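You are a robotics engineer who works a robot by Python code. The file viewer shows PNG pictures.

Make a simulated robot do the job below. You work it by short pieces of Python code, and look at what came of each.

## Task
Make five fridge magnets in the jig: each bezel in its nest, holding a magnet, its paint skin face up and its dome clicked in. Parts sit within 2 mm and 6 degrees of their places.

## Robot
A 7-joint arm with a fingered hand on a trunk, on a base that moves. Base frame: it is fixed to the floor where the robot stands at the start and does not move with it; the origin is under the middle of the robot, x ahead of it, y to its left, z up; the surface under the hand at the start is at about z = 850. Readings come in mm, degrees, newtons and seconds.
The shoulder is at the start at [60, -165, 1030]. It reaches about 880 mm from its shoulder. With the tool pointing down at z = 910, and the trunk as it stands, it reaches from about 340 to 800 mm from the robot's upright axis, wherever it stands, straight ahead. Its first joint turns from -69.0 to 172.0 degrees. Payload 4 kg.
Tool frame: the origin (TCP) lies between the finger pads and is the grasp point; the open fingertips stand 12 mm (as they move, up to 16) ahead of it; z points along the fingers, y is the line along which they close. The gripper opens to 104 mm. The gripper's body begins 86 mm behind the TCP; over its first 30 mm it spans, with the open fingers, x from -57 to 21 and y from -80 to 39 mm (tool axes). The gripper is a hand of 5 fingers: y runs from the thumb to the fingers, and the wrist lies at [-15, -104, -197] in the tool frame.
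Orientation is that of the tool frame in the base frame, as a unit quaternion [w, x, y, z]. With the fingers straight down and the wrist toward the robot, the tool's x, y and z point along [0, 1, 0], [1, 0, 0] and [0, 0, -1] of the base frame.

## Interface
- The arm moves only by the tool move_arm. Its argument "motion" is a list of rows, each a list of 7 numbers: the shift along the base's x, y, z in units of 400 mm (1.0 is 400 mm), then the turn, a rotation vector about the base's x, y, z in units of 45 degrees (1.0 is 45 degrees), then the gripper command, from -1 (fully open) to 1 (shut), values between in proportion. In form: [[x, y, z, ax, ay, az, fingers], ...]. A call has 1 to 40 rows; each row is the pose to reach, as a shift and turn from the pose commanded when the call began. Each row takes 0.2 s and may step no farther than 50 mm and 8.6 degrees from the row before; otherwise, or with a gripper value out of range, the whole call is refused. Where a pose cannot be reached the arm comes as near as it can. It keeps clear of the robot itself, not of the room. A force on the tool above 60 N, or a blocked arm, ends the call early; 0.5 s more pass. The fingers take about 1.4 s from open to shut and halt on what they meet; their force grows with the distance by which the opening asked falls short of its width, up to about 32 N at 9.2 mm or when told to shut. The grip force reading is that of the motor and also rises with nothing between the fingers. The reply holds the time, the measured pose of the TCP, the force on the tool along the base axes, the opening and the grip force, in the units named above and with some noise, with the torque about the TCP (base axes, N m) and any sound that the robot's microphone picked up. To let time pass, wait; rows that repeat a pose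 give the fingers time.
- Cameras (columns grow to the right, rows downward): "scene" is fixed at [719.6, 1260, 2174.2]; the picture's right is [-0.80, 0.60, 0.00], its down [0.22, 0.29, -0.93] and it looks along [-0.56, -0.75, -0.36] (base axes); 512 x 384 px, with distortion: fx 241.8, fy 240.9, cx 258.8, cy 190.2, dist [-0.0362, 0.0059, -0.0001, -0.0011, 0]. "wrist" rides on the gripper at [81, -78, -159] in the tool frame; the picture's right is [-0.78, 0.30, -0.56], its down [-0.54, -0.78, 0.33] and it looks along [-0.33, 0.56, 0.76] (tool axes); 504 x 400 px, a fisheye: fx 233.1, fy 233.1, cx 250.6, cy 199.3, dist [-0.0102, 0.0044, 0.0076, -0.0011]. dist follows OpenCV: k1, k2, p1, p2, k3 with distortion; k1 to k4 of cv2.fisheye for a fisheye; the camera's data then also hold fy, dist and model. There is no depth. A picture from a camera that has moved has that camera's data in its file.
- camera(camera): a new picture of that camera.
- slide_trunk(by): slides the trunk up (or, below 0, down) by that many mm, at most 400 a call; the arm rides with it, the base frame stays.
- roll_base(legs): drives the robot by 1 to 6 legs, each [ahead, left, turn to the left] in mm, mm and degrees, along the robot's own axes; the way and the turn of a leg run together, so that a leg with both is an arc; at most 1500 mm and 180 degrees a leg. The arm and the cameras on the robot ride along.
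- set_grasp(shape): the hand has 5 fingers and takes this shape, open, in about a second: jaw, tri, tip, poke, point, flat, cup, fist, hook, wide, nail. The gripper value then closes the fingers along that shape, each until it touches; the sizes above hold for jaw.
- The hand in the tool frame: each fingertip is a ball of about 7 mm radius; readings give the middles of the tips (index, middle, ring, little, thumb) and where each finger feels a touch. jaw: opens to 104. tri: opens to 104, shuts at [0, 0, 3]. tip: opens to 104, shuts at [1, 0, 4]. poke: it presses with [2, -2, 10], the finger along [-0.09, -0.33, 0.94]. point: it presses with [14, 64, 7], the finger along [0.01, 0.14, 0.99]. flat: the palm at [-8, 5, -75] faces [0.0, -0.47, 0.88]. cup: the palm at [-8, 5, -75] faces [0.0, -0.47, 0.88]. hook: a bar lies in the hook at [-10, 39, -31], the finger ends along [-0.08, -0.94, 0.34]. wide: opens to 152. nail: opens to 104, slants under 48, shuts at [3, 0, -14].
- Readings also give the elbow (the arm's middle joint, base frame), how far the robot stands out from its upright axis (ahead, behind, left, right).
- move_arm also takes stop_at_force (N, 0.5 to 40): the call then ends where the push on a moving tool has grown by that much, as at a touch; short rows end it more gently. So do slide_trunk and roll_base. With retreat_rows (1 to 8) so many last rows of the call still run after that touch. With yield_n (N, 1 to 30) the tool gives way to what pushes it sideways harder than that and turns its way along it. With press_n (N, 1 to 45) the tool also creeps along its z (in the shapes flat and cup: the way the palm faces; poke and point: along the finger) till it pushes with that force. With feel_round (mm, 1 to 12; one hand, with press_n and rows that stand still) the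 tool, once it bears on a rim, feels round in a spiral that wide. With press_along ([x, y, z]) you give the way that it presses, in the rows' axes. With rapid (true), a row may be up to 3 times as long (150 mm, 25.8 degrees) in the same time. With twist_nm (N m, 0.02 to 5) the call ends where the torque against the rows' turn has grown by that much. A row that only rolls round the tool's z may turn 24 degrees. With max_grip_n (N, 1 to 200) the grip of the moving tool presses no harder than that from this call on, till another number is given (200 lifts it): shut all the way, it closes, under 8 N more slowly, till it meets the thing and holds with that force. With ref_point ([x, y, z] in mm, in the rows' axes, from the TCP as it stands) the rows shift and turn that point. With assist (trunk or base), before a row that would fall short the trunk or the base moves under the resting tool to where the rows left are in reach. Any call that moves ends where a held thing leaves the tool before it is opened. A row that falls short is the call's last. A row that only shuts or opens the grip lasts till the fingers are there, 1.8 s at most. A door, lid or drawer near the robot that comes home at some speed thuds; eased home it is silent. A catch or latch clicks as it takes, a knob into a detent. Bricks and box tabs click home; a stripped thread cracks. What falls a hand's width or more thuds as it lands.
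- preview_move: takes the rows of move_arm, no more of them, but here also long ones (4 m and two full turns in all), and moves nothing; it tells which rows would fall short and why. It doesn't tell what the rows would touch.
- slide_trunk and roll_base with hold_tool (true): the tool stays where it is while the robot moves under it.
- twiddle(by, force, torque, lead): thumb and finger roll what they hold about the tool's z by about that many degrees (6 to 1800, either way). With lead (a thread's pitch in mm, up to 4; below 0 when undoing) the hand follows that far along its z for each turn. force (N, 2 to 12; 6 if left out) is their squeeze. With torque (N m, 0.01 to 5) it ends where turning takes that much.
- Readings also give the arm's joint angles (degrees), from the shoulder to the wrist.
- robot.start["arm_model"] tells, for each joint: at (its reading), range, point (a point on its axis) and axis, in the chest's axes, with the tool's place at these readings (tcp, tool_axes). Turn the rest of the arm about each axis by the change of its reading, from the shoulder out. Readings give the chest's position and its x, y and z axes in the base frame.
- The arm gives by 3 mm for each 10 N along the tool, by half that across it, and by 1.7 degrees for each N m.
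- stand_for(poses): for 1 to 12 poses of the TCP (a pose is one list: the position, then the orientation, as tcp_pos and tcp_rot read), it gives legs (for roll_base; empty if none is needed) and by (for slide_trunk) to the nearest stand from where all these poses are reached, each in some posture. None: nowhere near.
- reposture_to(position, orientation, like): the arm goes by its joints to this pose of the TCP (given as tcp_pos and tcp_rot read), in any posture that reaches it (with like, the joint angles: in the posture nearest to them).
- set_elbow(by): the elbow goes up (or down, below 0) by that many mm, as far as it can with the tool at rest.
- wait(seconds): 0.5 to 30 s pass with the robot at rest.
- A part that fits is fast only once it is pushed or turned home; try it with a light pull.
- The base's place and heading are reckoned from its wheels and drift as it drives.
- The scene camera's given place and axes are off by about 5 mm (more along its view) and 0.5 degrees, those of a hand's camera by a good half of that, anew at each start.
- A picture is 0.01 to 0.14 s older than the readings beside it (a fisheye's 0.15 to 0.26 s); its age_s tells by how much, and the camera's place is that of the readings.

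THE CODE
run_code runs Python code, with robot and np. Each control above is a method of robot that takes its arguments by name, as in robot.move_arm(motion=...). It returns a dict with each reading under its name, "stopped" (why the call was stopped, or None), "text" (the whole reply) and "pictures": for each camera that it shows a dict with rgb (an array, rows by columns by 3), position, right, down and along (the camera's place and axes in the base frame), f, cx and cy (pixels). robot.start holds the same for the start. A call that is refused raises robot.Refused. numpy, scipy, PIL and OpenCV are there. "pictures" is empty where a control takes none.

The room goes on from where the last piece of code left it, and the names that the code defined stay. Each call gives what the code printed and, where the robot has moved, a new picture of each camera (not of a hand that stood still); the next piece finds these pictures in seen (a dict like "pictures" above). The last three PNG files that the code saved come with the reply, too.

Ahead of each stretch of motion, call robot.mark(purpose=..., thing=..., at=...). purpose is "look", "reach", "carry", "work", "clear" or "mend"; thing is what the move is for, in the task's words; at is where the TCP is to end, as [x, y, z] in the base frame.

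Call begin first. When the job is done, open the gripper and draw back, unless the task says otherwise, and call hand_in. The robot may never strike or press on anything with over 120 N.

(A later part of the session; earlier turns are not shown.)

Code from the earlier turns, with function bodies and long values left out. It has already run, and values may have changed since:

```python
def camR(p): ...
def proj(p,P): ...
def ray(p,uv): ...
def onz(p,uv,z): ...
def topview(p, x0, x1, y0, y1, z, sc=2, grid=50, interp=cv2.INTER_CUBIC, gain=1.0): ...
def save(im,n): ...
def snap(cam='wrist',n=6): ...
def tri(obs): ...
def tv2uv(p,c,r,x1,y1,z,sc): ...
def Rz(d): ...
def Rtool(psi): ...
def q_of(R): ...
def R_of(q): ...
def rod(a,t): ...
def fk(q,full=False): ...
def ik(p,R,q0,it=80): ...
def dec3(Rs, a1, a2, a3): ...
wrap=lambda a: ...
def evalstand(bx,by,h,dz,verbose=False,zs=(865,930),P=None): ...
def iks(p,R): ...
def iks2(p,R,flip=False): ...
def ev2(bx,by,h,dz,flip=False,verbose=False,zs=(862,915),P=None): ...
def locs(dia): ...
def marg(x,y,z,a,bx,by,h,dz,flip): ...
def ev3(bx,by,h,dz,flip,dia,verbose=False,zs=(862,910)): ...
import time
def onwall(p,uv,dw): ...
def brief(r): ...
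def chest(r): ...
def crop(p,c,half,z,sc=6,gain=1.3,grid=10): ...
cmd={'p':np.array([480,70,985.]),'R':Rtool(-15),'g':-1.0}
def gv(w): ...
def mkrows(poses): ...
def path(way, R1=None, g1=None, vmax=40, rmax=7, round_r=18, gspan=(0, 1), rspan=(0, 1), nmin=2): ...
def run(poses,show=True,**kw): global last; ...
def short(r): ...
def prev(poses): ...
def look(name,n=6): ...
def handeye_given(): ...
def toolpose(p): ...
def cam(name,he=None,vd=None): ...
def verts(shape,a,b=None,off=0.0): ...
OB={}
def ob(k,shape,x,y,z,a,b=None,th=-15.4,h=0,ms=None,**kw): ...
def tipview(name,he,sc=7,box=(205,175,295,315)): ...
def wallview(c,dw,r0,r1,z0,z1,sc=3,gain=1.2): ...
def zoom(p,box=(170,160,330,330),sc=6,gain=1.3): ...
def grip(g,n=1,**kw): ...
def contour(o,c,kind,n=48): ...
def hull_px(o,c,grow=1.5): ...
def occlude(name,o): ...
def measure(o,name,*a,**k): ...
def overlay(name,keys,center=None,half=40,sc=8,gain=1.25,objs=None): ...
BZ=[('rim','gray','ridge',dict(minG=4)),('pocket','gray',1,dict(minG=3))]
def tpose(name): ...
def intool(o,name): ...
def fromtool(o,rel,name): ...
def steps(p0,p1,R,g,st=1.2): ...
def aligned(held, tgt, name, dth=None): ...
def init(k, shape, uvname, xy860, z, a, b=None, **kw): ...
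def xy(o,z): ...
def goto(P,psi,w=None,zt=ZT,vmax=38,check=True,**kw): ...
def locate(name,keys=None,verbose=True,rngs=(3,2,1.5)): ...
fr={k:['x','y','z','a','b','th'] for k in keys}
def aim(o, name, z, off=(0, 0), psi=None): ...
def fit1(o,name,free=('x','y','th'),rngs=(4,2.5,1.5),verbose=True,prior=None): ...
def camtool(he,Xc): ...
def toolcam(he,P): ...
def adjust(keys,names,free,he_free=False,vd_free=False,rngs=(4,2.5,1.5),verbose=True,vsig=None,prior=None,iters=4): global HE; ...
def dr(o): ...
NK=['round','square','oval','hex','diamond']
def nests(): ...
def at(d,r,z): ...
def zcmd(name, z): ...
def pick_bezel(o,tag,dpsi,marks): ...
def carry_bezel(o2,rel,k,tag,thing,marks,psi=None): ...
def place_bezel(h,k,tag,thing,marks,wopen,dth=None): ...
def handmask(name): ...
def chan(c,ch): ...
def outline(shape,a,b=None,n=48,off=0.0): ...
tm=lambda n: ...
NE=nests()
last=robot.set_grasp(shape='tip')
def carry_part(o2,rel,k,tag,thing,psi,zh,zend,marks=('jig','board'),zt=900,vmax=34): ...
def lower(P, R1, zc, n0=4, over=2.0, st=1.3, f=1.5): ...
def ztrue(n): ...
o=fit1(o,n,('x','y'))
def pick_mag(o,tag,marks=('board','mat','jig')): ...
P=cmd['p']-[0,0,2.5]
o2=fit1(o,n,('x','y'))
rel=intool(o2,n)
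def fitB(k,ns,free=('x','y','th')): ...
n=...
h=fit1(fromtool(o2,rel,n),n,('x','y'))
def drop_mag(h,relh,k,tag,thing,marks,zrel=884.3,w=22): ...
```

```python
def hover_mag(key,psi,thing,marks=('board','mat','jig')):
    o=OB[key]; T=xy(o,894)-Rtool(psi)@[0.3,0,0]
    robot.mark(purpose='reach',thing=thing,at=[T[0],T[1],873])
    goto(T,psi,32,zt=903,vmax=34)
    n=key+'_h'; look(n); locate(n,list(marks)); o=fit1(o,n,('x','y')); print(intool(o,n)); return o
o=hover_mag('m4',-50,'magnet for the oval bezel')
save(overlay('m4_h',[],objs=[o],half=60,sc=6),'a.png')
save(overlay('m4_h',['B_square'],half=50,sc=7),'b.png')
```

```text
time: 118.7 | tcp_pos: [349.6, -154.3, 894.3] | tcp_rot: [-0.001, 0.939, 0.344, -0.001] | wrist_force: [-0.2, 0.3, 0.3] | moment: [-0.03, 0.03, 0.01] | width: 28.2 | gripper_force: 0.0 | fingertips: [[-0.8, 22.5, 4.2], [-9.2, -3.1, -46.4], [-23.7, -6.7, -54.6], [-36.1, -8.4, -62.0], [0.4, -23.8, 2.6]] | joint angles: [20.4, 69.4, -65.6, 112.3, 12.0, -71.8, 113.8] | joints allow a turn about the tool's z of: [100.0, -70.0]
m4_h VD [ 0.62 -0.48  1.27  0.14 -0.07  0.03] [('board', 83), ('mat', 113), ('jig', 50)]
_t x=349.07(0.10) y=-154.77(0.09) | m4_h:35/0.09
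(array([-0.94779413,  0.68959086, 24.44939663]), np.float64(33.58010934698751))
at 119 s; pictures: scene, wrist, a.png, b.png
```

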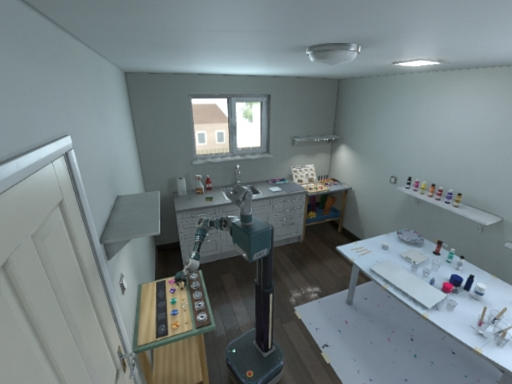

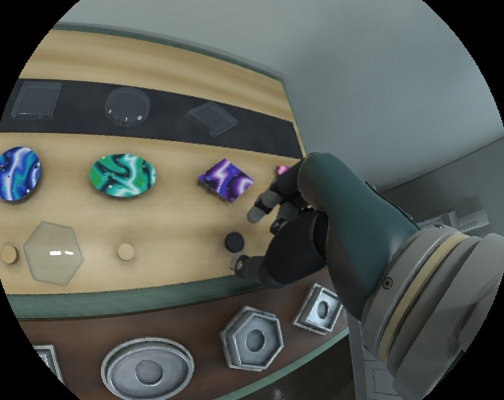

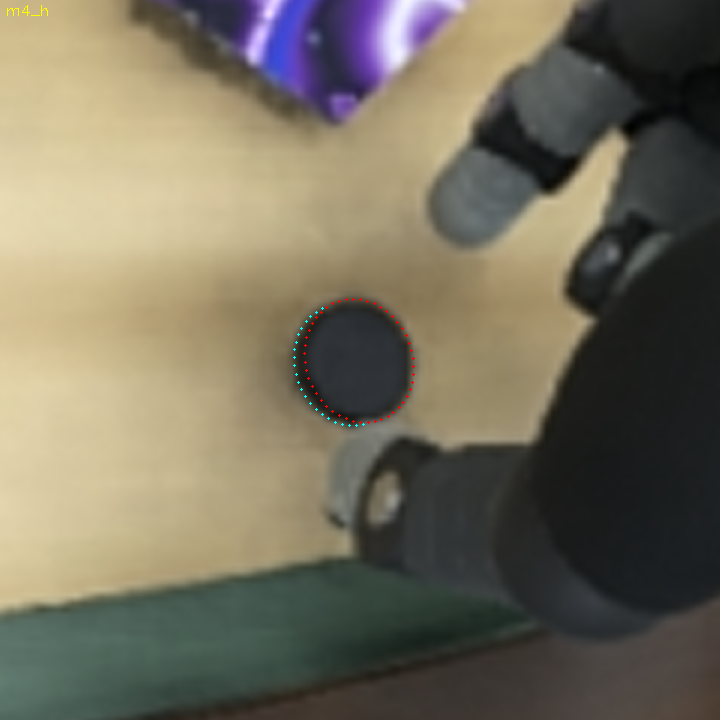

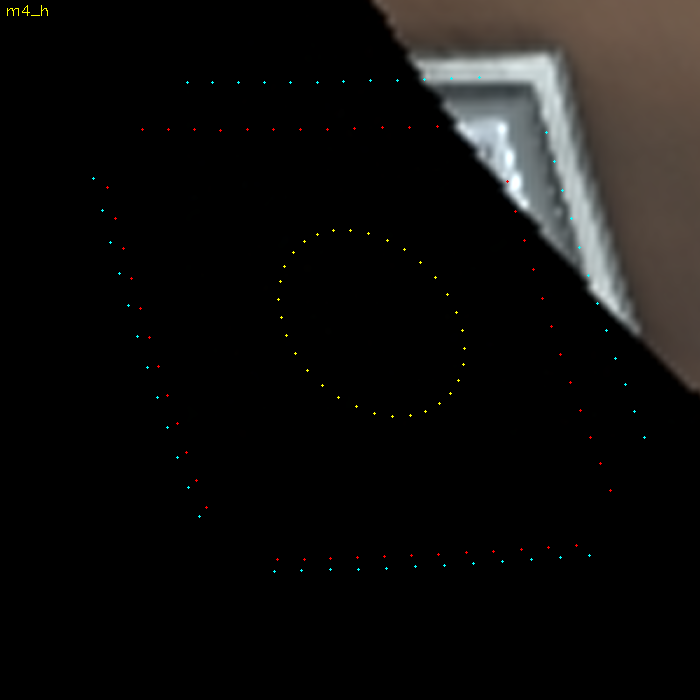

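```python
def pick_mag(o,tag,marks=('board','mat','jig')):
    P,R1=aim(o,tag+'_h',zcmd(tag+'_h',872.8),(0.3,0.0)); print('corr',(P-cmd['p']).round(2))
    run(path([P+[0,0,10],P],R1,vmax=10,round_r=5),stop_at_force=3)
    n=tag+'_g'; look(n,4); locate(n,list(marks)); o1=fit1(o,n,('x','y')); rel=intool(o1,n); print(rel,ztrue(n))
    assert abs(rel[0][0]-.3)<3 and abs(rel[0][1])<4
    dz=873.0-ztrue(n); dz=dz if abs(dz)>1.2 else 0; dx=rel[0][0]-.3; dx=dx if abs(dx)>1.5 else 0
    assert abs(dz)<4
    P=cmd['p']+[0,0,dz]+cmd['R'][:,0]*dx
    run(([(P,cmd['R'],cmd['g'])]*2 if dz or dx else [])+[(P,cmd['R'],1.0)],max_grip_n=5)
    n=tag+'_c'; look(n); locate(n,list(marks)); o2=fit1(o1,n,('x','y')); rel=intool(o2,n); print(rel)
    ft=np.array(last['fingertips']); gap=ft[0,1]-ft[4,1]
    assert 26<gap<34 and last['gripper_force']>3.5,gap
    OB[tag]['t1']=tm(tag+'_g')
    return o2,rel
o2,rel=pick_mag(o,'m4')
for k in('oval','hex'): fitB(k,['m4_h','m4_g','m4_c','m3_h','m3_c'])
n=carry_part(o2,rel,'oval','m4','magnet for the oval bezel',-68,895,886,('jig','board','mat'),zt=899,vmax=28)
h=fit1(fromtool(o2,rel,n),n,('x','y')); print(intool(h,n),h['x']-OB['B_oval']['x'],h['y']-OB['B_oval']['y'])
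save(np.hstack([overlay('m4_c',[],objs=[o2],half=48,sc=7),overlay(n,[],objs=[h,OB['B_oval']],half=48,sc=7)]),'a.png')
save(overlay(n,['B_square'],half=50,sc=7),'b.png')
```

```text
corr [ -0.59  -1.21 -21.35]
time: 120.2 | tcp_pos: [347.3, -155.3, 873.0] | tcp_rot: [-0.001, 0.939, 0.344, -0.001] | wrist_force: [1.2, -0.4, -0.5] | moment: [0.02, 0.02, 0.01] | width: 28.2 | gripper_force: 0.0 | fingertips: [[-0.8, 22.5, 4.2], [-9.2, -3.1, -46.4], [-23.7, -6.7, -54.6], [-36.1, -8.4, -62.0], [0.4, -23.8, 2.6]] | joint angles: [19.1, 67.3, -66.2, 108.8, 9.9, -69.9, 114.6] | joints allow a turn about the tool's z of: [100.0, -70.0]
m4_g VD [-0.83 -0.32  1.15  0.07  0.09  0.07] [('board', 78), ('mat', 113), ('jig', 24)]
_t x=349.10(0.07) y=-155.05(0.09) | m4_g:42/0.11
(array([0.66660291, 0.5837274 , 3.38109687]), np.float64(33.59056540700088)) 873.1086430255082
time: 121.5 | tcp_pos: [347.5, -155.5, 873.3] | tcp_rot: [-0.001, 0.939, 0.344, -0.001] | wrist_force: [-0.1, 0.1, -0.4] | mean force: [-0.14, 0.06, -0.06] | moment: [0.02, 0.04, -0.01] | width: 14.7 | gripper_force: 4.1 | fingertips: [[1.7, 13.6, 4.6], [-8.1, -2.3, -52.0], [-24.8, -7.9, -59.6], [-35.2, -6.6, -65.5], [0.2, -17.3, 3.9]] | touch: [[0.3, 8.5, 3.7], -, -, -, [0.7, -10.4, 3.6]] | joint angles: [19.2, 67.3, -66.1, 108.8, 9.9, -70.0, 114.6] | joints allow a turn about the tool's z of: [100.0, -70.0]
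m4_c VD [-0.95 -0.35 -0.28  0.06  0.08  0.07] [('board', 78), ('mat', 114), ('jig', 22)]
_t x=349.59(0.14) y=-154.47(0.16) | m4_c:22/0.07
(array([1.62134543, 0.28844388, 2.31854782]), np.float64(33.60840410285894))
_t x=283.20(0.05) y=-32.52(0.07) th=-18.41(0.31) | 5 fits, worst [(0.36, 'm4_g'), (0.43, 'm3_c')]
   off nest oval 0.06 -0.66
_t x=255.43(0.06) y=-128.94(0.06) th=-15.45(0.36) | 5 fits, worst [(0.29, 'm3_h'), (0.29, 'm4_c')]
   off nest hex -0.32 -1.13
time: 123.8 | tcp_pos: [282.1, -33.6, 895.9] | tcp_rot: [0.0, 0.982, 0.191, 0.0] | wrist_force: [0.8, -0.1, -0.7] | moment: [-0.01, -0.03, -0.02] | width: 14.3 | gripper_force: 3.0 | fingertips: [[0.7, 13.8, 4.2], [-8.2, -3.2, -54.1], [-24.9, -6.5, -62.0], [-36.3, -7.5, -66.5], [-0.2, -15.8, 3.2]] | touch: [[1.4, 8.6, 3.7], -, -, -, [2.3, -10.6, 2.9]] | joint angles: [17.7, 52.1, -68.6, 121.6, 8.1, -105.1, 133.6] | joints allow a turn about the tool's z of: [40.0, -110.0]
m4_n VD [-0.79  0.57  3.86  0.05  0.03  0.01] [('jig', 61), ('board', 118), ('mat', 126)]
_t x=284.50(0.12) y=-31.37(0.17) | m4_n:19/0.10
(array([1.86893592, 0.90101675, 2.31801246]), np.float64(33.60840410285894)) 1.2987037691319188 1.145315781930769
at 124 s; pictures: scene, wrist, a.png, b.png
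```

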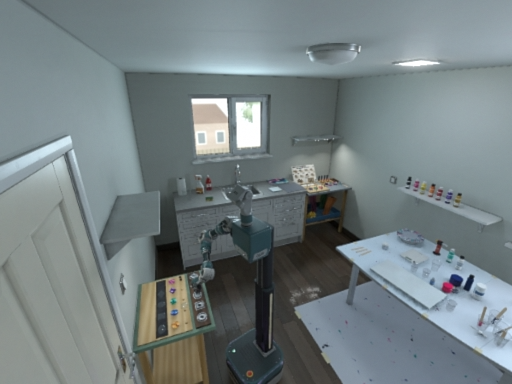

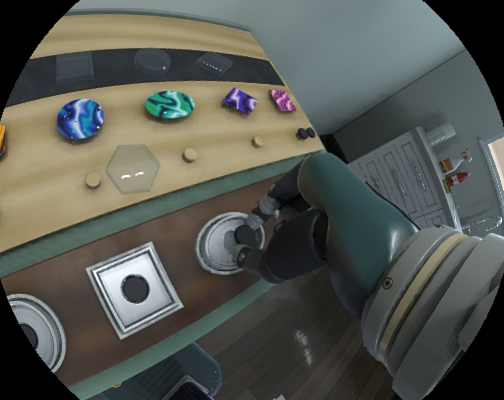

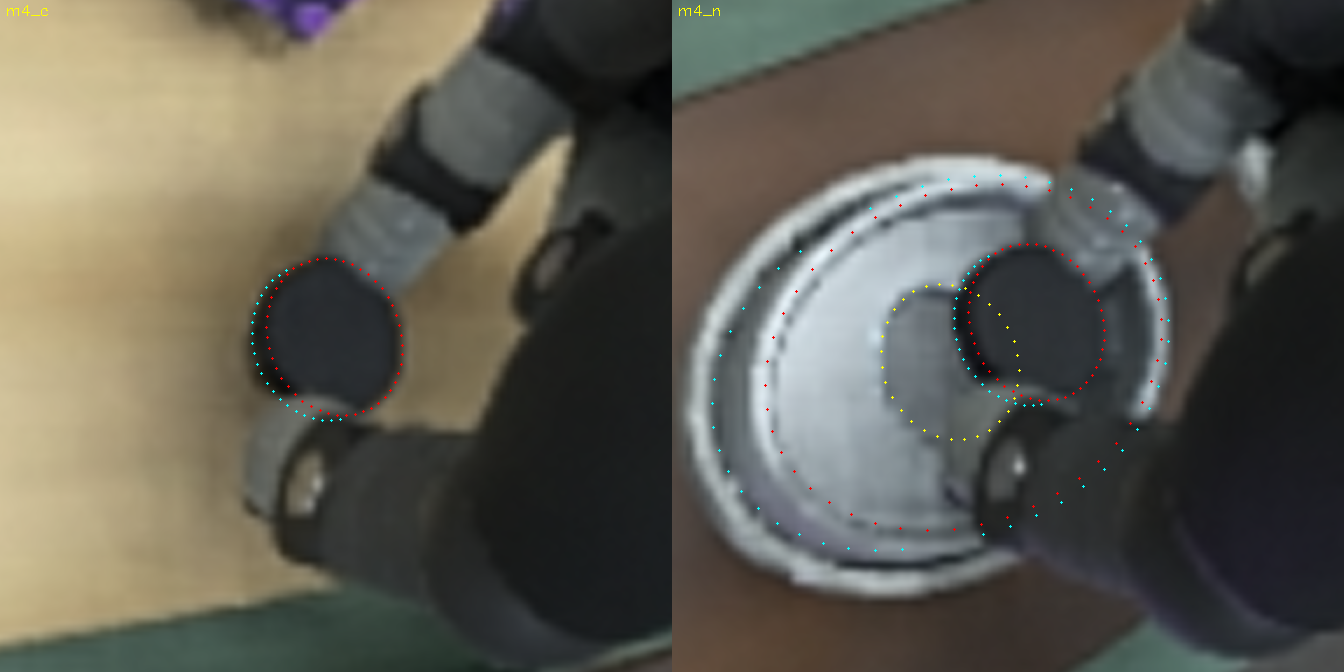

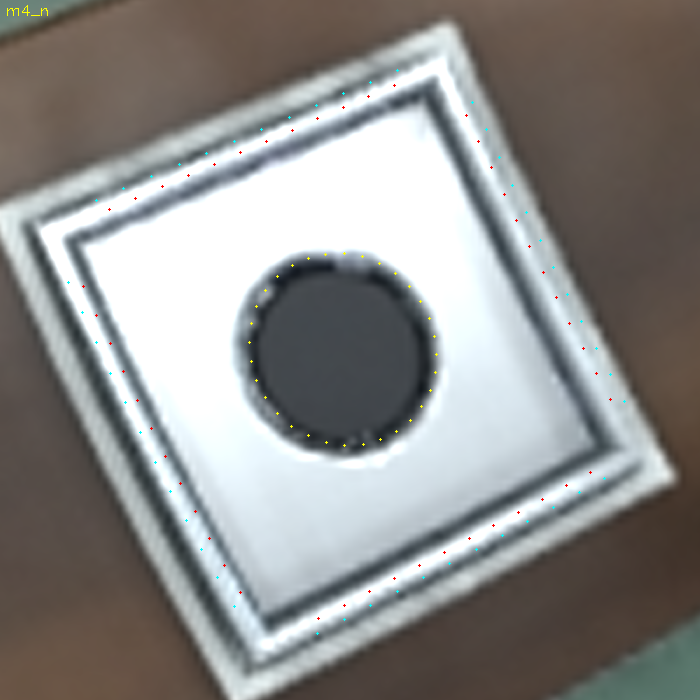

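```python
def drop_mag(h,relh,k,tag,thing,marks,zrel=886.3,w=22,tol=1.0):
    n=tag+'_n'; B=OB['B_'+k]; h=fromtool(h,relh,n); P,R1=aligned(h,B,n,0); print('corr',(P-cmd['p']).round(2))
    zc=cmd['p'][2]-ztrue(n)+zrel; z0=cmd['p'][2]
    ps=path([[P[0],P[1],z0-.4*(z0-zc)],[P[0],P[1],zc]],R1,vmax=3.5,round_r=3)
    run(ps,stop_at_force=2); cmd['p'][:2]=P[:2]
    for it in range(3):
        n=tag+'_p%d'%it; look(n); occlude(n,fromtool(h,relh,n)); locate(n,list(marks)); h2=fromtool(h,relh,n)
        h3=fit1(h2,n,('x','y'),verbose=False); chk=intool(h3,n)[0]
        e=np.array([(h2['x']+h3['x'])/2-B['x'],(h2['y']+h3['y'])/2-B['y']]); print('err',e.round(2),'tcp z',ztrue(n).round(1),'in hand',chk.round(2))
        assert np.hypot(*(chk-relh[0])[:2])<1.8
        dz=max(0,ztrue(n)-zrel-0.8) if not last['stopped'] else -0.7
        if np.hypot(*e)<tol and dz<2: break
        assert it<2
        P=cmd['p']-[e[0],e[1],dz]; run([(P,R1,1.0)]*2,stop_at_force=2); cmd['p'][:2]=P[:2]
    robot.mark(purpose='clear',thing=thing,at=cmd['p'].tolist())
    grip(gv(w)); n=tag+'_o'; look(n); locate(n,list(marks))
    mm=dict(OB['m1'],x=B['x'],y=B['y'],z=869.6,h=0.1,t1=1e9)
    save(overlay(n,[],objs=[mm,B],half=45,sc=9,gain=1.6),'a.png')
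drop_mag(h,(np.array([1.75,0.6,2.4]),0.),'oval','m4','magnet for the oval bezel',('jig','board','mat'))
```

```text
corr [-1.08 -1.38  0.  ]
time: 125.0 | tcp_pos: [281.4, -33.7, 886.5] | tcp_rot: [0.0, 0.981, 0.193, 0.001] | wrist_force: [0.3, -0.6, 0.4] | moment: [0.0, 0.02, -0.01] | width: 14.3 | gripper_force: 3.4 | fingertips: [[0.7, 13.8, 4.2], [-8.2, -3.2, -54.1], [-24.9, -6.5, -62.0], [-36.3, -7.5, -66.5], [-0.2, -15.8, 3.2]] | touch: [[1.3, 8.5, 4.0], -, -, -, [2.0, -9.6, 3.2]] | joint angles: [17.1, 51.9, -68.8, 120.2, 7.4, -103.7, 133.8] | joints allow a turn about the tool's z of: [40.0, -120.0]
m4_p0 VD [-0.09  1.28  0.92  0.07  0.01  0.03] [('jig', 61), ('board', 120), ('mat', 124)]
err [0.47 0.24] tcp z 886.7 in hand [1.88 1.01 2.4 ]
time: 126.4 | tcp_pos: [281.3, -33.8, 886.7] | tcp_rot: [0.0, 0.981, 0.193, 0.001] | wrist_force: [0.2, -0.4, 0.2] | mean force: [-0.12, 0.04, 0.18] | moment: [-0.01, 0.01, -0.01] | width: 19.8 | gripper_force: 0.1 | fingertips: [[0.3, 17.9, 4.2], [-7.7, -2.8, -51.4], [-24.8, -6.9, -58.4], [-36.9, -7.1, -64.6], [-0.6, -18.6, 3.2]] | touch: [[3.8, 23.6, 10.4], -, -, -, -] | joint angles: [17.1, 51.9, -68.8, 120.3, 7.4, -103.7, 133.8] | joints allow a turn about the tool's z of: [40.0, -120.0]
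m4_o VD [ 0.03  0.55 -0.1   0.03  0.01  0.03] [('jig', 60), ('board', 120), ('mat', 124)]
at 126 s; pictures: scene, wrist, a.png
```

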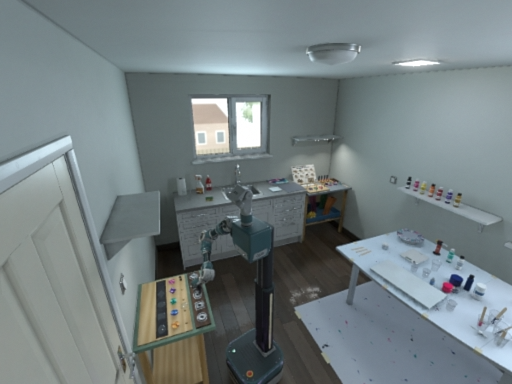

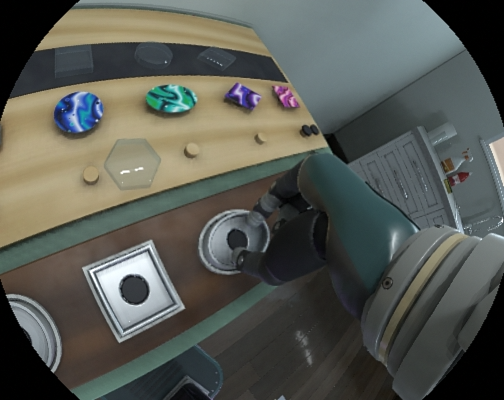

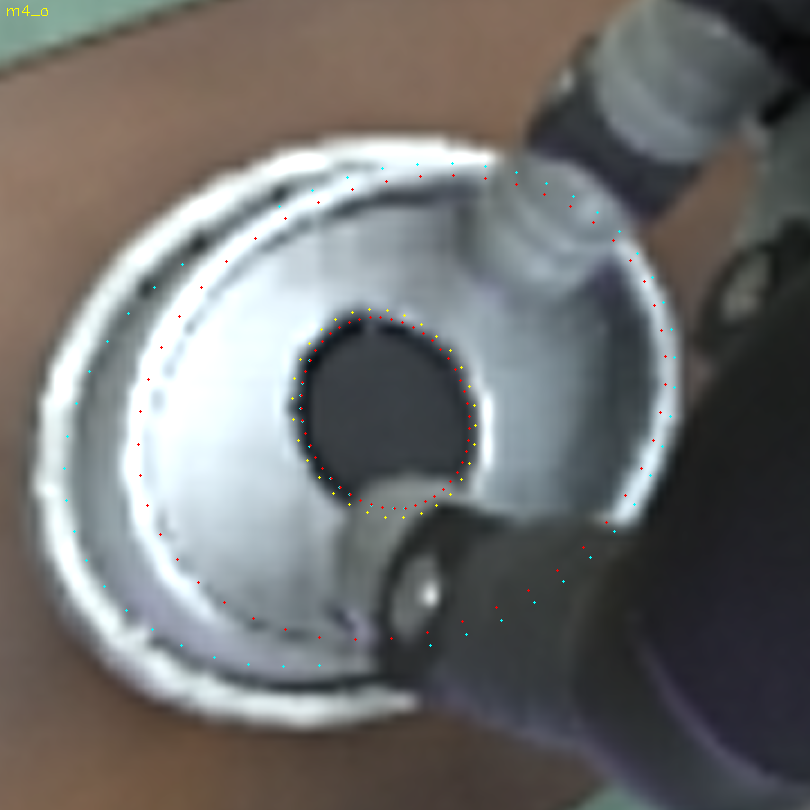

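```python
o=hover_mag('m5',-25,'magnet for the hexagonal bezel')
save(overlay('m5_h',[],objs=[o,OB['m2']],half=60,sc=6),'b.png')
assert np.hypot(o['x']-OB['m5']['x'],o['y']-OB['m5']['y'])<3
o2,rel=pick_mag(o,'m5')
for k in('hex','diamond'): fitB(k,['m4_h','m4_c','m5_h','m5_g','m5_c'])
n=carry_part(o2,rel,'hex','m5','magnet for the hexagonal bezel',-17,895,886,('jig','board','mat'),zt=899,vmax=28)
h=fit1(fromtool(o2,rel,n),n,('x','y')); print(intool(h,n),h['x']-OB['B_hex']['x'],h['y']-OB['B_hex']['y'])
save(np.hstack([overlay('m5_c',[],objs=[o2],half=48,sc=7),overlay(n,[],objs=[h,OB['B_hex']],half=48,sc=7)]),'a.png')
```

```text
time: 129.8 | tcp_pos: [321.3, -250.3, 893.9] | tcp_rot: [-0.003, 0.843, 0.538, 0.0] | wrist_force: [-0.3, -0.8, -0.2] | moment: [0.0, -0.01, 0.01] | width: 30.7 | gripper_force: 0.0 | fingertips: [[-0.4, 23.6, 4.4], [-9.5, -4.5, -46.7], [-25.3, -7.2, -56.3], [-35.6, -7.7, -61.8], [1.0, -23.9, 3.5]] | joint angles: [14.5, 85.7, -68.5, 104.8, 2.4, -33.5, 106.5] | joints allow a turn about the tool's z of: [140.0, -320.0]
m5_h VD [ 0.32  0.37 -0.57  0.05  0.07  0.04] [('board', 87), ('mat', 104), ('jig', 74)]
_t x=321.67(0.10) y=-250.42(0.09) | m5_h:36/0.10
(array([-1.09336598,  1.2703947 , 23.58556595]), np.float64(8.765180024065248))
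corr [  0.44  -1.62 -21.07]
time: 131.3 | tcp_pos: [321.9, -251.6, 873.6] | tcp_rot: [-0.003, 0.843, 0.538, 0.0] | wrist_force: [0.4, 0.4, -0.1] | moment: [-0.01, 0.0, -0.01] | width: 30.7 | gripper_force: 0.1 | fingertips: [[-0.4, 23.6, 4.4], [-9.5, -4.5, -46.7], [-25.3, -7.2, -56.3], [-35.6, -7.7, -61.8], [1.0, -23.9, 3.5]] | joint angles: [13.5, 82.7, -68.6, 101.2, -0.3, -32.6, 107.9] | joints allow a turn about the tool's z of: [150.0, -320.0]
m5_g VD [ 0.23 -0.56  0.66 -0.04  0.07 -0.02] [('board', 77), ('mat', 101), ('jig', 53)]
_t x=321.59(0.08) y=-250.49(0.08) | m5_g:43/0.10
(array([ 1.18075415, -0.46852287,  2.35442771]), np.float64(8.82773238202925)) 872.9608932272678
time: 132.4 | tcp_pos: [321.9, -251.4, 873.6] | tcp_rot: [-0.003, 0.843, 0.538, 0.0] | wrist_force: [0.2, 0.7, -1.1] | mean force: [-0.23, 0.09, 0.09] | moment: [-0.04, 0.02, 0.01] | width: 16.9 | gripper_force: 5.3 | fingertips: [[-0.8, 13.9, 4.1], [-9.4, -3.3, -49.7], [-25.3, -7.0, -58.0], [-35.9, -8.5, -64.6], [-0.1, -16.4, 2.2]] | touch: [[0.7, 8.9, 4.6], -, -, -, [-0.3, -10.2, 2.7]] | joint angles: [13.5, 82.7, -68.6, 101.2, -0.3, -32.6, 107.9] | joints allow a turn about the tool's z of: [150.0, -320.0]
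m5_c VD [ 0.07  0.09  0.72 -0.03  0.05 -0.  ] [('board', 80), ('mat', 101), ('jig', 57)]
_t x=322.15(0.20) y=-250.73(0.13) | m5_c:20/0.11
(array([0.38853533, 0.58209495, 2.37468934]), np.float64(8.801620378564177))
_t x=255.81(0.05) y=-128.73(0.04) th=-15.19(0.27) | 5 fits, worst [(0.31, 'm5_c'), (0.4, 'm4_c')]
   off nest hex 0.05 -0.92
_t x=227.74(0.05) y=-225.13(0.06) th=-15.81(0.19) | 5 fits, worst [(0.31, 'm4_h'), (0.73, 'm4_c')]
   off nest diamond -0.64 -1.38
time: 134.8 | tcp_pos: [255.9, -130.1, 894.5] | tcp_rot: [0.0, 0.803, 0.596, 0.0] | wrist_force: [-0.6, 0.3, 0.6] | moment: [-0.01, -0.04, 0.01] | width: 16.2 | gripper_force: 4.8 | fingertips: [[-0.8, 13.9, 4.1], [-7.6, -2.3, -57.6], [-25.5, -4.6, -64.0], [-37.2, -6.7, -70.3], [-0.1, -16.4, 2.2]] | touch: [[0.3, 8.3, 3.2], -, -, -, [0.1, -9.6, 3.4]] | joint angles: [6.9, 82.8, -71.3, 122.8, -13.8, -50.5, 112.0] | joints allow a turn about the tool's z of: [110.0, -50.0]
m5_n VD [-0.29  1.08  0.23  0.02  0.04  0.01] [('jig', 89), ('board', 106), ('mat', 133)]
_t x=255.52(0.26) y=-126.92(0.15) | m5_n:11/0.12
(array([0.41411313, 0.6509689 , 2.37454676]), np.float64(8.801620378564177)) -0.2902180644063037 1.8036517007625719
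at 135 s; pictures: scene, wrist, b.png, a.png
```

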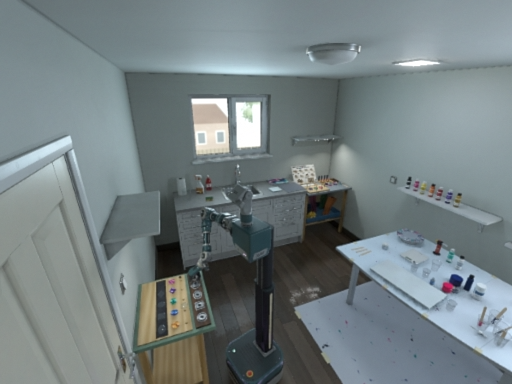

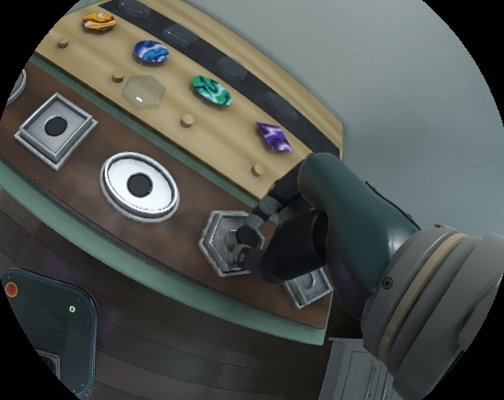

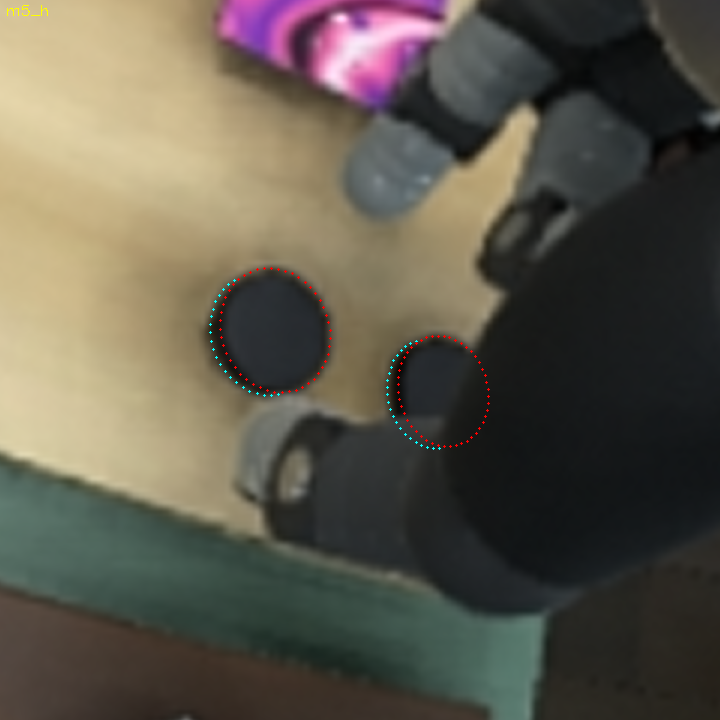

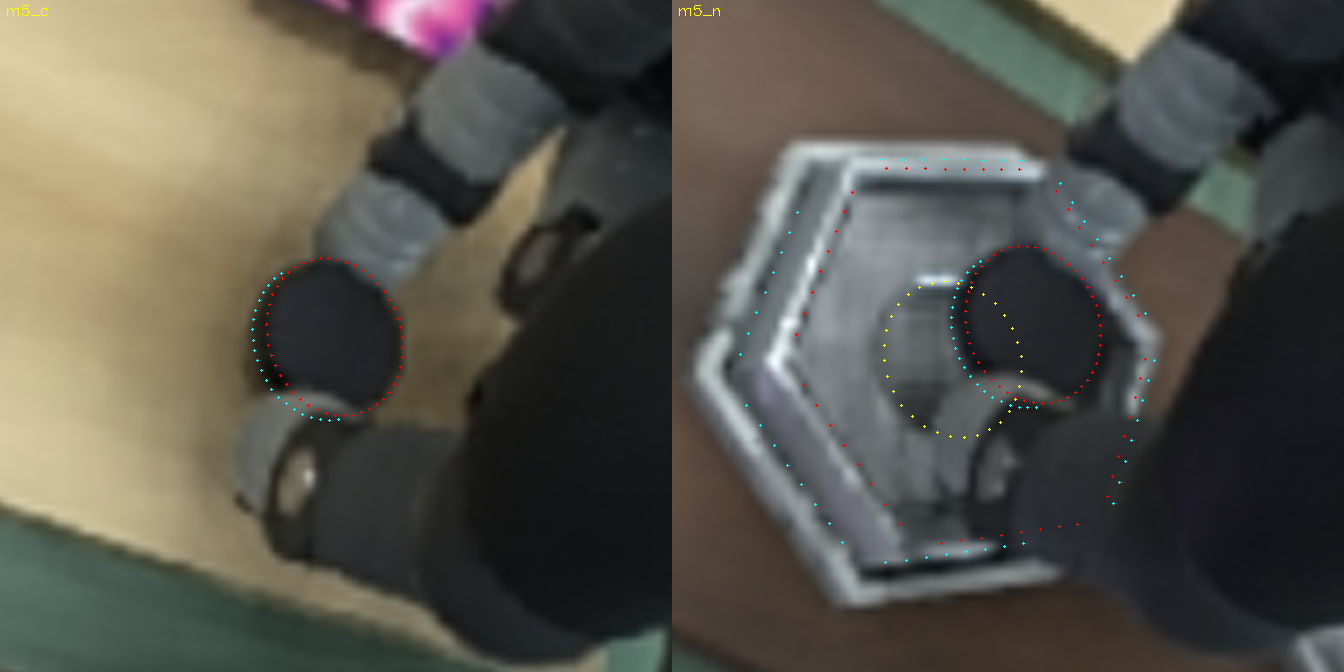

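```python
RIM=[('rim','gray','ridge',dict(minG=4))]
for k in NK: OB['B_'+k].update(ms=RIM,sig=.5); OB['B_'+k].pop('only',None); OB['B_'+k].pop('skip',None)
OB['B_square']['t0']=tm('m3_o'); OB['B_round']['t0']=tm('m1_o'); OB['B_oval']['t0']=tm('m4_o')
OB['B_sq1']=dict(OB['B_square'],t0=tm('bsq_o'),t1=tm('m3_p0')); OB['B_ov1']=dict(OB['B_oval'],t0=tm('bov_o'),t1=tm('m4_o')); OB['B_ro1']=dict(OB['B_round'],t0=tm('bro_o'),t1=tm('m1_o'))
names2=['W2','W3','bsq_h','bsq_n','bdi_h','bdi_n','bdi_o','bhx_h','bhx_n','bhx_o','bov_h','bov_n','bov_o','bro_h','bro_n','bro_o','m1_h','m1_c','m1_n','m3_h','m3_c','m3_n','m3_o','m4_h','m4_c','m4_n','m4_o','m5_h','m5_c','m5_n']
keys2=['mat','jig','board','n_round','n_square','n_oval','n_hex','m1','m3','m4','m5','m2','s_hex','s_square','B_round','B_square','B_oval','B_hex','B_diamond','B_sq1','B_ov1','B_ro1']
for k in keys2:
    if k.startswith('B_'): fr[k]=['x','y','z','th','a','b']
OB['mat'].pop('skip'); 
t0=time.time(); M=adjust(keys2,names2,fr,True,True,rngs=(2,1.5),verbose=1,iters=3,vsig=(1.0,0.06)); print(time.time()-t0)
NE=nests()
for k in keys2: print(k,dr(OB[k]),end='; ')
save(np.hstack([overlay(n,['B_hex'],half=45,sc=5) for n in('m5_n','m5_h','m4_h')]),'a.png')
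```

```text
mat x=515.57(0.45) y=-98.94(0.54) z=857.57(2.46) a=249.95(0.27) b=35.29(0.04) th=-16.03(0.06) | 30 fits, worst [(0.11, 'm1_h'), (0.11, 'm1_n')]
jig x=282.96(0.36) y=-32.19(0.43) z=860.75(2.46) a=259.96(0.29) b=48.04(0.06) th=-16.01(0.06) h=-0.58(0.34) | 25 fits, worst [(0.42, 'm1_n'), (0.52, 'W3')]
board x=496.73(0.45) y=-93.60(0.53) z=856.31(2.46) a=259.87(0.29) b=155.01(0.19) th=-16.00(0.06) | 30 fits, worst [(0.19, 'bdi_h'), (0.39, 'bsq_h')]
n_round x=337.93(0.39) y=159.74(0.46) z=866.73(2.46) a=30.50(0.05) | 5 fits, worst [(0.1, 'bov_o'), (0.11, 'bsq_n')]
n_square x=310.43(0.44) y=63.74(0.55) z=867.03(2.62) a=27.83(0.09) th=-15.89(0.28) | W2:48/0.05 W3:33/0.01
n_oval x=282.86(0.36) y=-32.27(0.43) z=867.01(2.46) a=36.70(0.07) b=26.80(0.05) th=-16.00(0.22) | 7 fits, worst [(0.16, 'W3'), (0.2, 'W2')]
n_hex x=255.32(0.39) y=-128.21(0.45) z=867.43(2.47) a=29.18(0.06) th=-15.95(0.21) | W2:22/0.15 W3:19/0.11 bdi_n:48/0.08 bdi_o:48/0.10
m1 x=431.49(0.41) y=133.14(0.48) z=869.14(2.46) a=9.78(0.04) h=3.65(0.17) | 8 fits, worst [(0.11, 'bsq_n'), (0.11, 'm1_h')]
m3 x=376.22(0.38) y=-59.08(0.46) z=869.11(2.46) a=9.88(0.05) h=3.49(0.16) | 11 fits, worst [(0.11, 'bov_o'), (0.19, 'm3_h')]
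m4 x=348.71(0.41) y=-155.15(0.48) z=869.11(2.46) a=9.83(0.05) h=3.52(0.21) | 7 fits, worst [(0.1, 'bdi_o'), (0.1, 'bhx_o')]
m5 x=321.10(0.47) y=-251.08(0.54) z=869.14(2.46) a=9.85(0.06) h=3.34(0.20) | 9 fits, worst [(0.19, 'm5_h'), (0.21, 'bhx_n')]
m2 x=313.76(0.50) y=-288.83(0.59) z=861.37(2.47) a=9.75(0.08) h=3.05(0.20) | 8 fits, worst [(0.11, 'm5_h'), (0.12, 'm4_n')]
s_hex x=493.95(0.44) y=115.43(0.52) z=867.83(2.46) a=21.92(0.05) th=-16.13(0.43) | 14 fits, worst [(0.3, 'W3'), (0.37, 'bsq_h')]
s_square x=385.45(0.50) y=-269.57(0.57) z=867.96(2.46) a=20.54(0.07) th=-15.90(0.39) | 13 fits, worst [(0.26, 'm4_n'), (0.3, 'm3_o')]
B_round x=338.05(0.39) y=160.20(0.46) z=876.53(2.47) a=27.88(0.06) | m3_n:48/0.09 m3_o:48/0.09 m4_n:14/0.02 m4_o:10/0.05
B_square x=310.91(0.36) y=63.05(0.44) z=875.33(2.46) th=-15.49(0.19) a=25.31(0.05) | m3_o:27/0.13 m4_n:48/0.10 m4_o:48/0.12 m5_n:48/0.16
B_oval x=282.73(0.37) y=-32.33(0.44) z=876.42(2.46) th=-15.16(0.44) a=33.96(0.10) b=23.67(0.10) | m4_o:28/0.14 m5_h:8/0.04 m5_n:48/0.12
B_hex x=255.11(0.40) y=-128.84(0.45) z=876.05(2.46) th=-15.54(0.26) a=26.19(0.04) | 9 fits, worst [(0.29, 'm5_n'), (0.3, 'm5_c')]
B_diamond x=227.20(0.47) y=-225.40(0.54) z=876.64(2.48) th=-15.99(0.21) a=40.41(0.22) b=29.07(0.13) | 5 fits, worst [(0.31, 'm5_n'), (0.54, 'm4_c')]
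B_sq1 x=310.73(0.36) y=62.98(0.43) z=875.95(2.46) th=-15.36(0.14) a=25.17(0.04) | 12 fits, worst [(0.2, 'm3_c'), (0.25, 'm3_n')]
B_ov1 x=282.76(0.36) y=-32.06(0.44) z=876.75(2.46) th=-17.12(0.38) a=33.07(0.09) b=23.76(0.07) | 9 fits, worst [(0.65, 'm1_h'), (0.96, 'm1_c')]
B_ro1 x=337.96(0.39) y=159.66(0.49) z=876.09(2.49) a=27.84(0.09) | m1_h:47/0.10 m1_c:47/0.11 m1_n:21/0.28
HE [-1.59  4.09 -2.98  0.31  0.03 -0.29] [1.41 0.88 1.88 0.04 0.03 0.05]
13.10294508934021
mat [522.91  46.55]; jig [280.91  46.8 ]; board [503.32  46.51]; n_round [281.02 246.45]; n_square [280.96 146.59]; n_oval [280.84  46.7 ]; n_hex [280.72 -53.11]; m1 [378.29 246.58]; m3 [377.97  46.58]; m4 [377.92 -53.35]; m5 [ 377.73 -153.17]; m2 [ 381.05 -191.49]; s_hex [443.22 246.72]; s_square [ 444.69 -153.27]; B_round [281.01 246.92]; B_square [281.62 146.06]; B_oval [280.73  46.61]; B_hex [280.69 -53.77]; B_diamond [ 280.4  -154.29]; B_sq1 [281.46 145.95]; B_ov1 [280.69  46.88]; B_ro1 [281.08 246.39];
at 135 s; pictures: a.png
```

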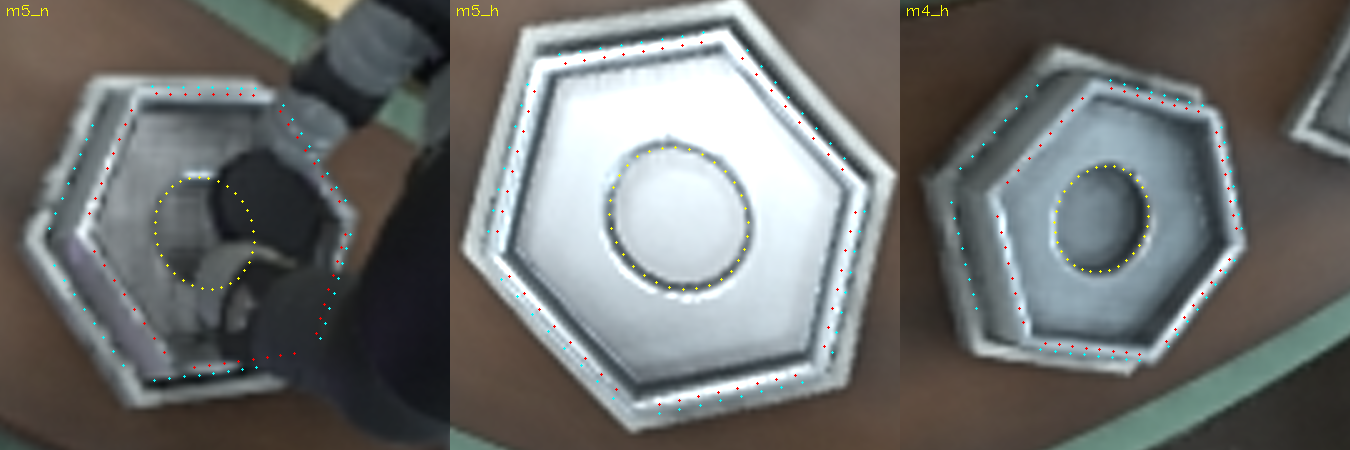

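```python
TH=-16.0; ed=Rz(TH)[:,0]; er=Rz(TH)[:,1]; NE=nests()
for k in NK: OB['B_'+k]['z']=876.1
OB['B_oval'].update(a=33.7,b=23.7)
o2=fit1(dict(o2,z=869.14,t1=1e9),'m5_c',('x','y')); rel=intool(o2,'m5_c'); h=fit1(fromtool(o2,rel,'m5_n'),'m5_n',('x','y')); print(rel,intool(h,'m5_n'))
drop_mag(h,intool(h,'m5_n'),'hex','m5','magnet for the hexagonal bezel',('jig','board','mat','B_oval','B_square'))
```

```text
_t x=321.60(0.20) y=-251.47(0.13) | m5_c:20/0.10
_t x=255.67(0.26) y=-128.56(0.15) | m5_n:11/0.11
(array([-0.33837821,  0.78082374,  2.83892826]), np.float64(8.79328546798591)) (array([-0.28442644,  0.82161287,  2.83895673]), np.float64(8.79328546798591))
corr [-0.56 -0.28  0.  ]
time: 135.9 | tcp_pos: [254.7, -128.3, 889.0] | tcp_rot: [-0.001, 0.803, 0.596, 0.0] | wrist_force: [0.1, 0.1, -0.3] | moment: [0.0, -0.01, 0.02] | width: 16.2 | gripper_force: 5.5 | fingertips: [[-0.8, 13.9, 4.1], [-7.6, -2.3, -57.6], [-25.5, -4.6, -64.0], [-37.2, -6.7, -70.3], [-0.1, -16.4, 2.2]] | touch: [[0.9, 9.0, 4.2], -, -, -, [-0.5, -9.2, 2.3]] | joint angles: [6.5, 81.9, -71.5, 121.8, -14.6, -50.2, 112.4] | joints allow a turn about the tool's z of: [120.0, -50.0]
m5_p0 VD [ 0.28 -0.65  1.04 -0.09 -0.01 -0.03] [('jig', 79), ('board', 104), ('mat', 129), ('B_oval', 48), ('B_square', 48)]
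err [-0.59 -0.08] tcp z 888.3 in hand [-0.49  0.93  2.84]
time: 137.3 | tcp_pos: [254.8, -128.6, 889.2] | tcp_rot: [-0.001, 0.803, 0.596, 0.0] | wrist_force: [0.7, -0.1, 0.2] | mean force: [0.01, 0.05, 0.06] | moment: [0.0, 0.01, -0.03] | width: 21.2 | gripper_force: 0.1 | fingertips: [[-0.1, 18.1, 3.9], [-7.6, -5.7, -50.2], [-25.3, -7.6, -57.8], [-35.6, -7.7, -63.8], [0.2, -19.3, 3.0]] | joint angles: [6.5, 81.9, -71.5, 121.8, -14.6, -50.2, 112.4] | joints allow a turn about the tool's z of: [120.0, -50.0]
m5_o VD [ 0.04 -0.01  0.38 -0.07 -0.   -0.04] [('jig', 79), ('board', 103), ('mat', 129), ('B_oval', 48), ('B_square', 48)]
at 137 s; pictures: scene, wrist, a.png
```

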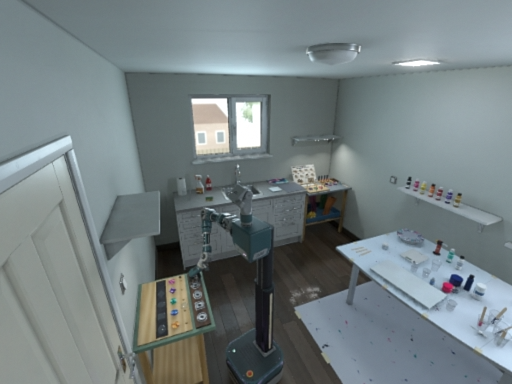

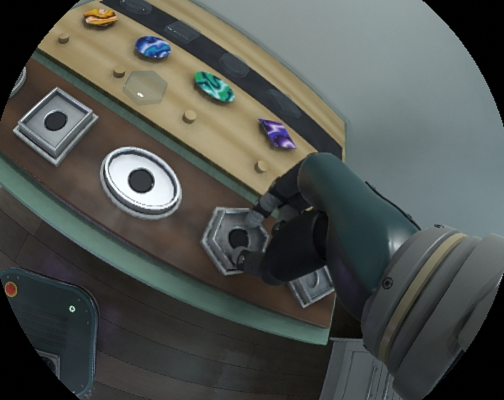

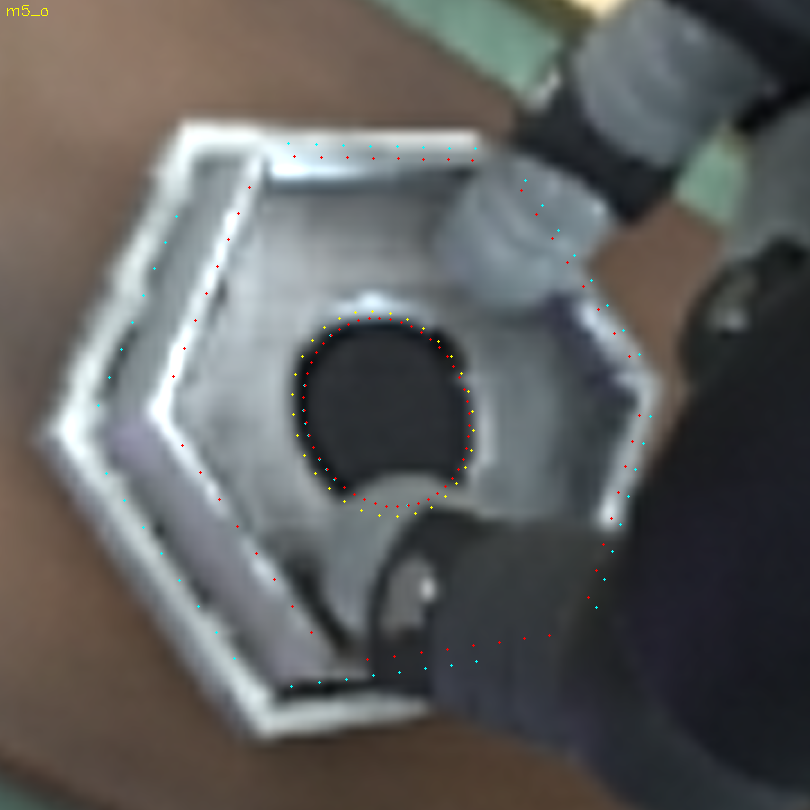

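```python
o=OB['m2']; T=xy(o,900)-Rtool(-18)@[2,0,0]
robot.mark(purpose='reach',thing='magnet for the diamond bezel',at=[T[0],T[1],862])
goto(T,-18,zt=903,vmax=30)
last=robot.set_grasp(shape='nail'); cmd['g']=-1.0; print(short(last))
run(path([cmd['p']-[0,0,14]],None,gv(30),nmin=6,gspan=(0,.7)))
n='m2_h'; look(n); locate(n,['board','mat','jig','B_diamond']); o=fit1(o,n,('x','y')); print(intool(o,n))
save(overlay(n,[],objs=[o],half=70,sc=7),'a.png')
```

```text
time: 139.8 | tcp_pos: [313.4, -289.9, 900.6] | tcp_rot: [-0.005, 0.808, 0.589, -0.001] | wrist_force: [-0.1, -0.5, 0.3] | moment: [0.01, -0.02, 0.02] | width: 21.3 | gripper_force: 0.1 | fingertips: [[0.7, 17.8, 4.6], [-8.8, -4.0, -47.7], [-24.9, -7.6, -55.0], [-36.7, -8.8, -62.1], [0.2, -19.3, 3.0]] | joint angles: [10.0, 89.4, -66.0, 98.9, -4.1, -20.1, 108.3] | joints allow a turn about the tool's z of: [160.0, -10.0]
time: 140.7 | tcp_pos: [313.5, -289.8, 900.6] | tcp_rot: [-0.005, 0.808, 0.589, -0.001] | wrist_force: [0.4, -0.2, -0.2] | moment: [0.0, 0.0, -0.02] | width: 97.6 | gripper_force: 0.1 | fingertips: [[0.6, 56.4, 2.6], [-9.3, -4.6, -46.7], [-24.9, -7.6, -55.0], [-36.7, -8.8, -62.1], [1.3, -59.3, 1.9]] | joint angles: [10.0, 89.4, -66.0, 99.0, -4.2, -20.1, 108.4]
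time: 142.6 | tcp_pos: [313.7, -290.7, 886.0] | tcp_rot: [-0.005, 0.808, 0.589, -0.001] | wrist_force: [0.1, -0.5, -0.8] | moment: [0.03, 0.02, -0.01] | width: 33.4 | gripper_force: 3.3 | fingertips: [[1.6, 22.9, -13.2], [-9.3, -4.6, -46.7], [-24.9, -7.6, -55.0], [-36.7, -8.8, -62.1], [1.5, -23.8, -15.0]] | joint angles: [9.6, 87.3, -66.1, 96.8, -6.1, -20.0, 109.5] | joints allow a turn about the tool's z of: [160.0, -10.0]
m2_h VD [-1.9   0.25 -0.21  0.09  0.06 -0.02] [('board', 83), ('mat', 106), ('jig', 62), ('B_diamond', 48)]
_t x=313.63(0.08) y=-289.32(0.09) | m2_h:40/0.10
(array([ 0.74722268,  1.28357331, 23.34639889]), np.float64(1.6857842306534003))
at 143 s; pictures: scene, wrist, a.png
```

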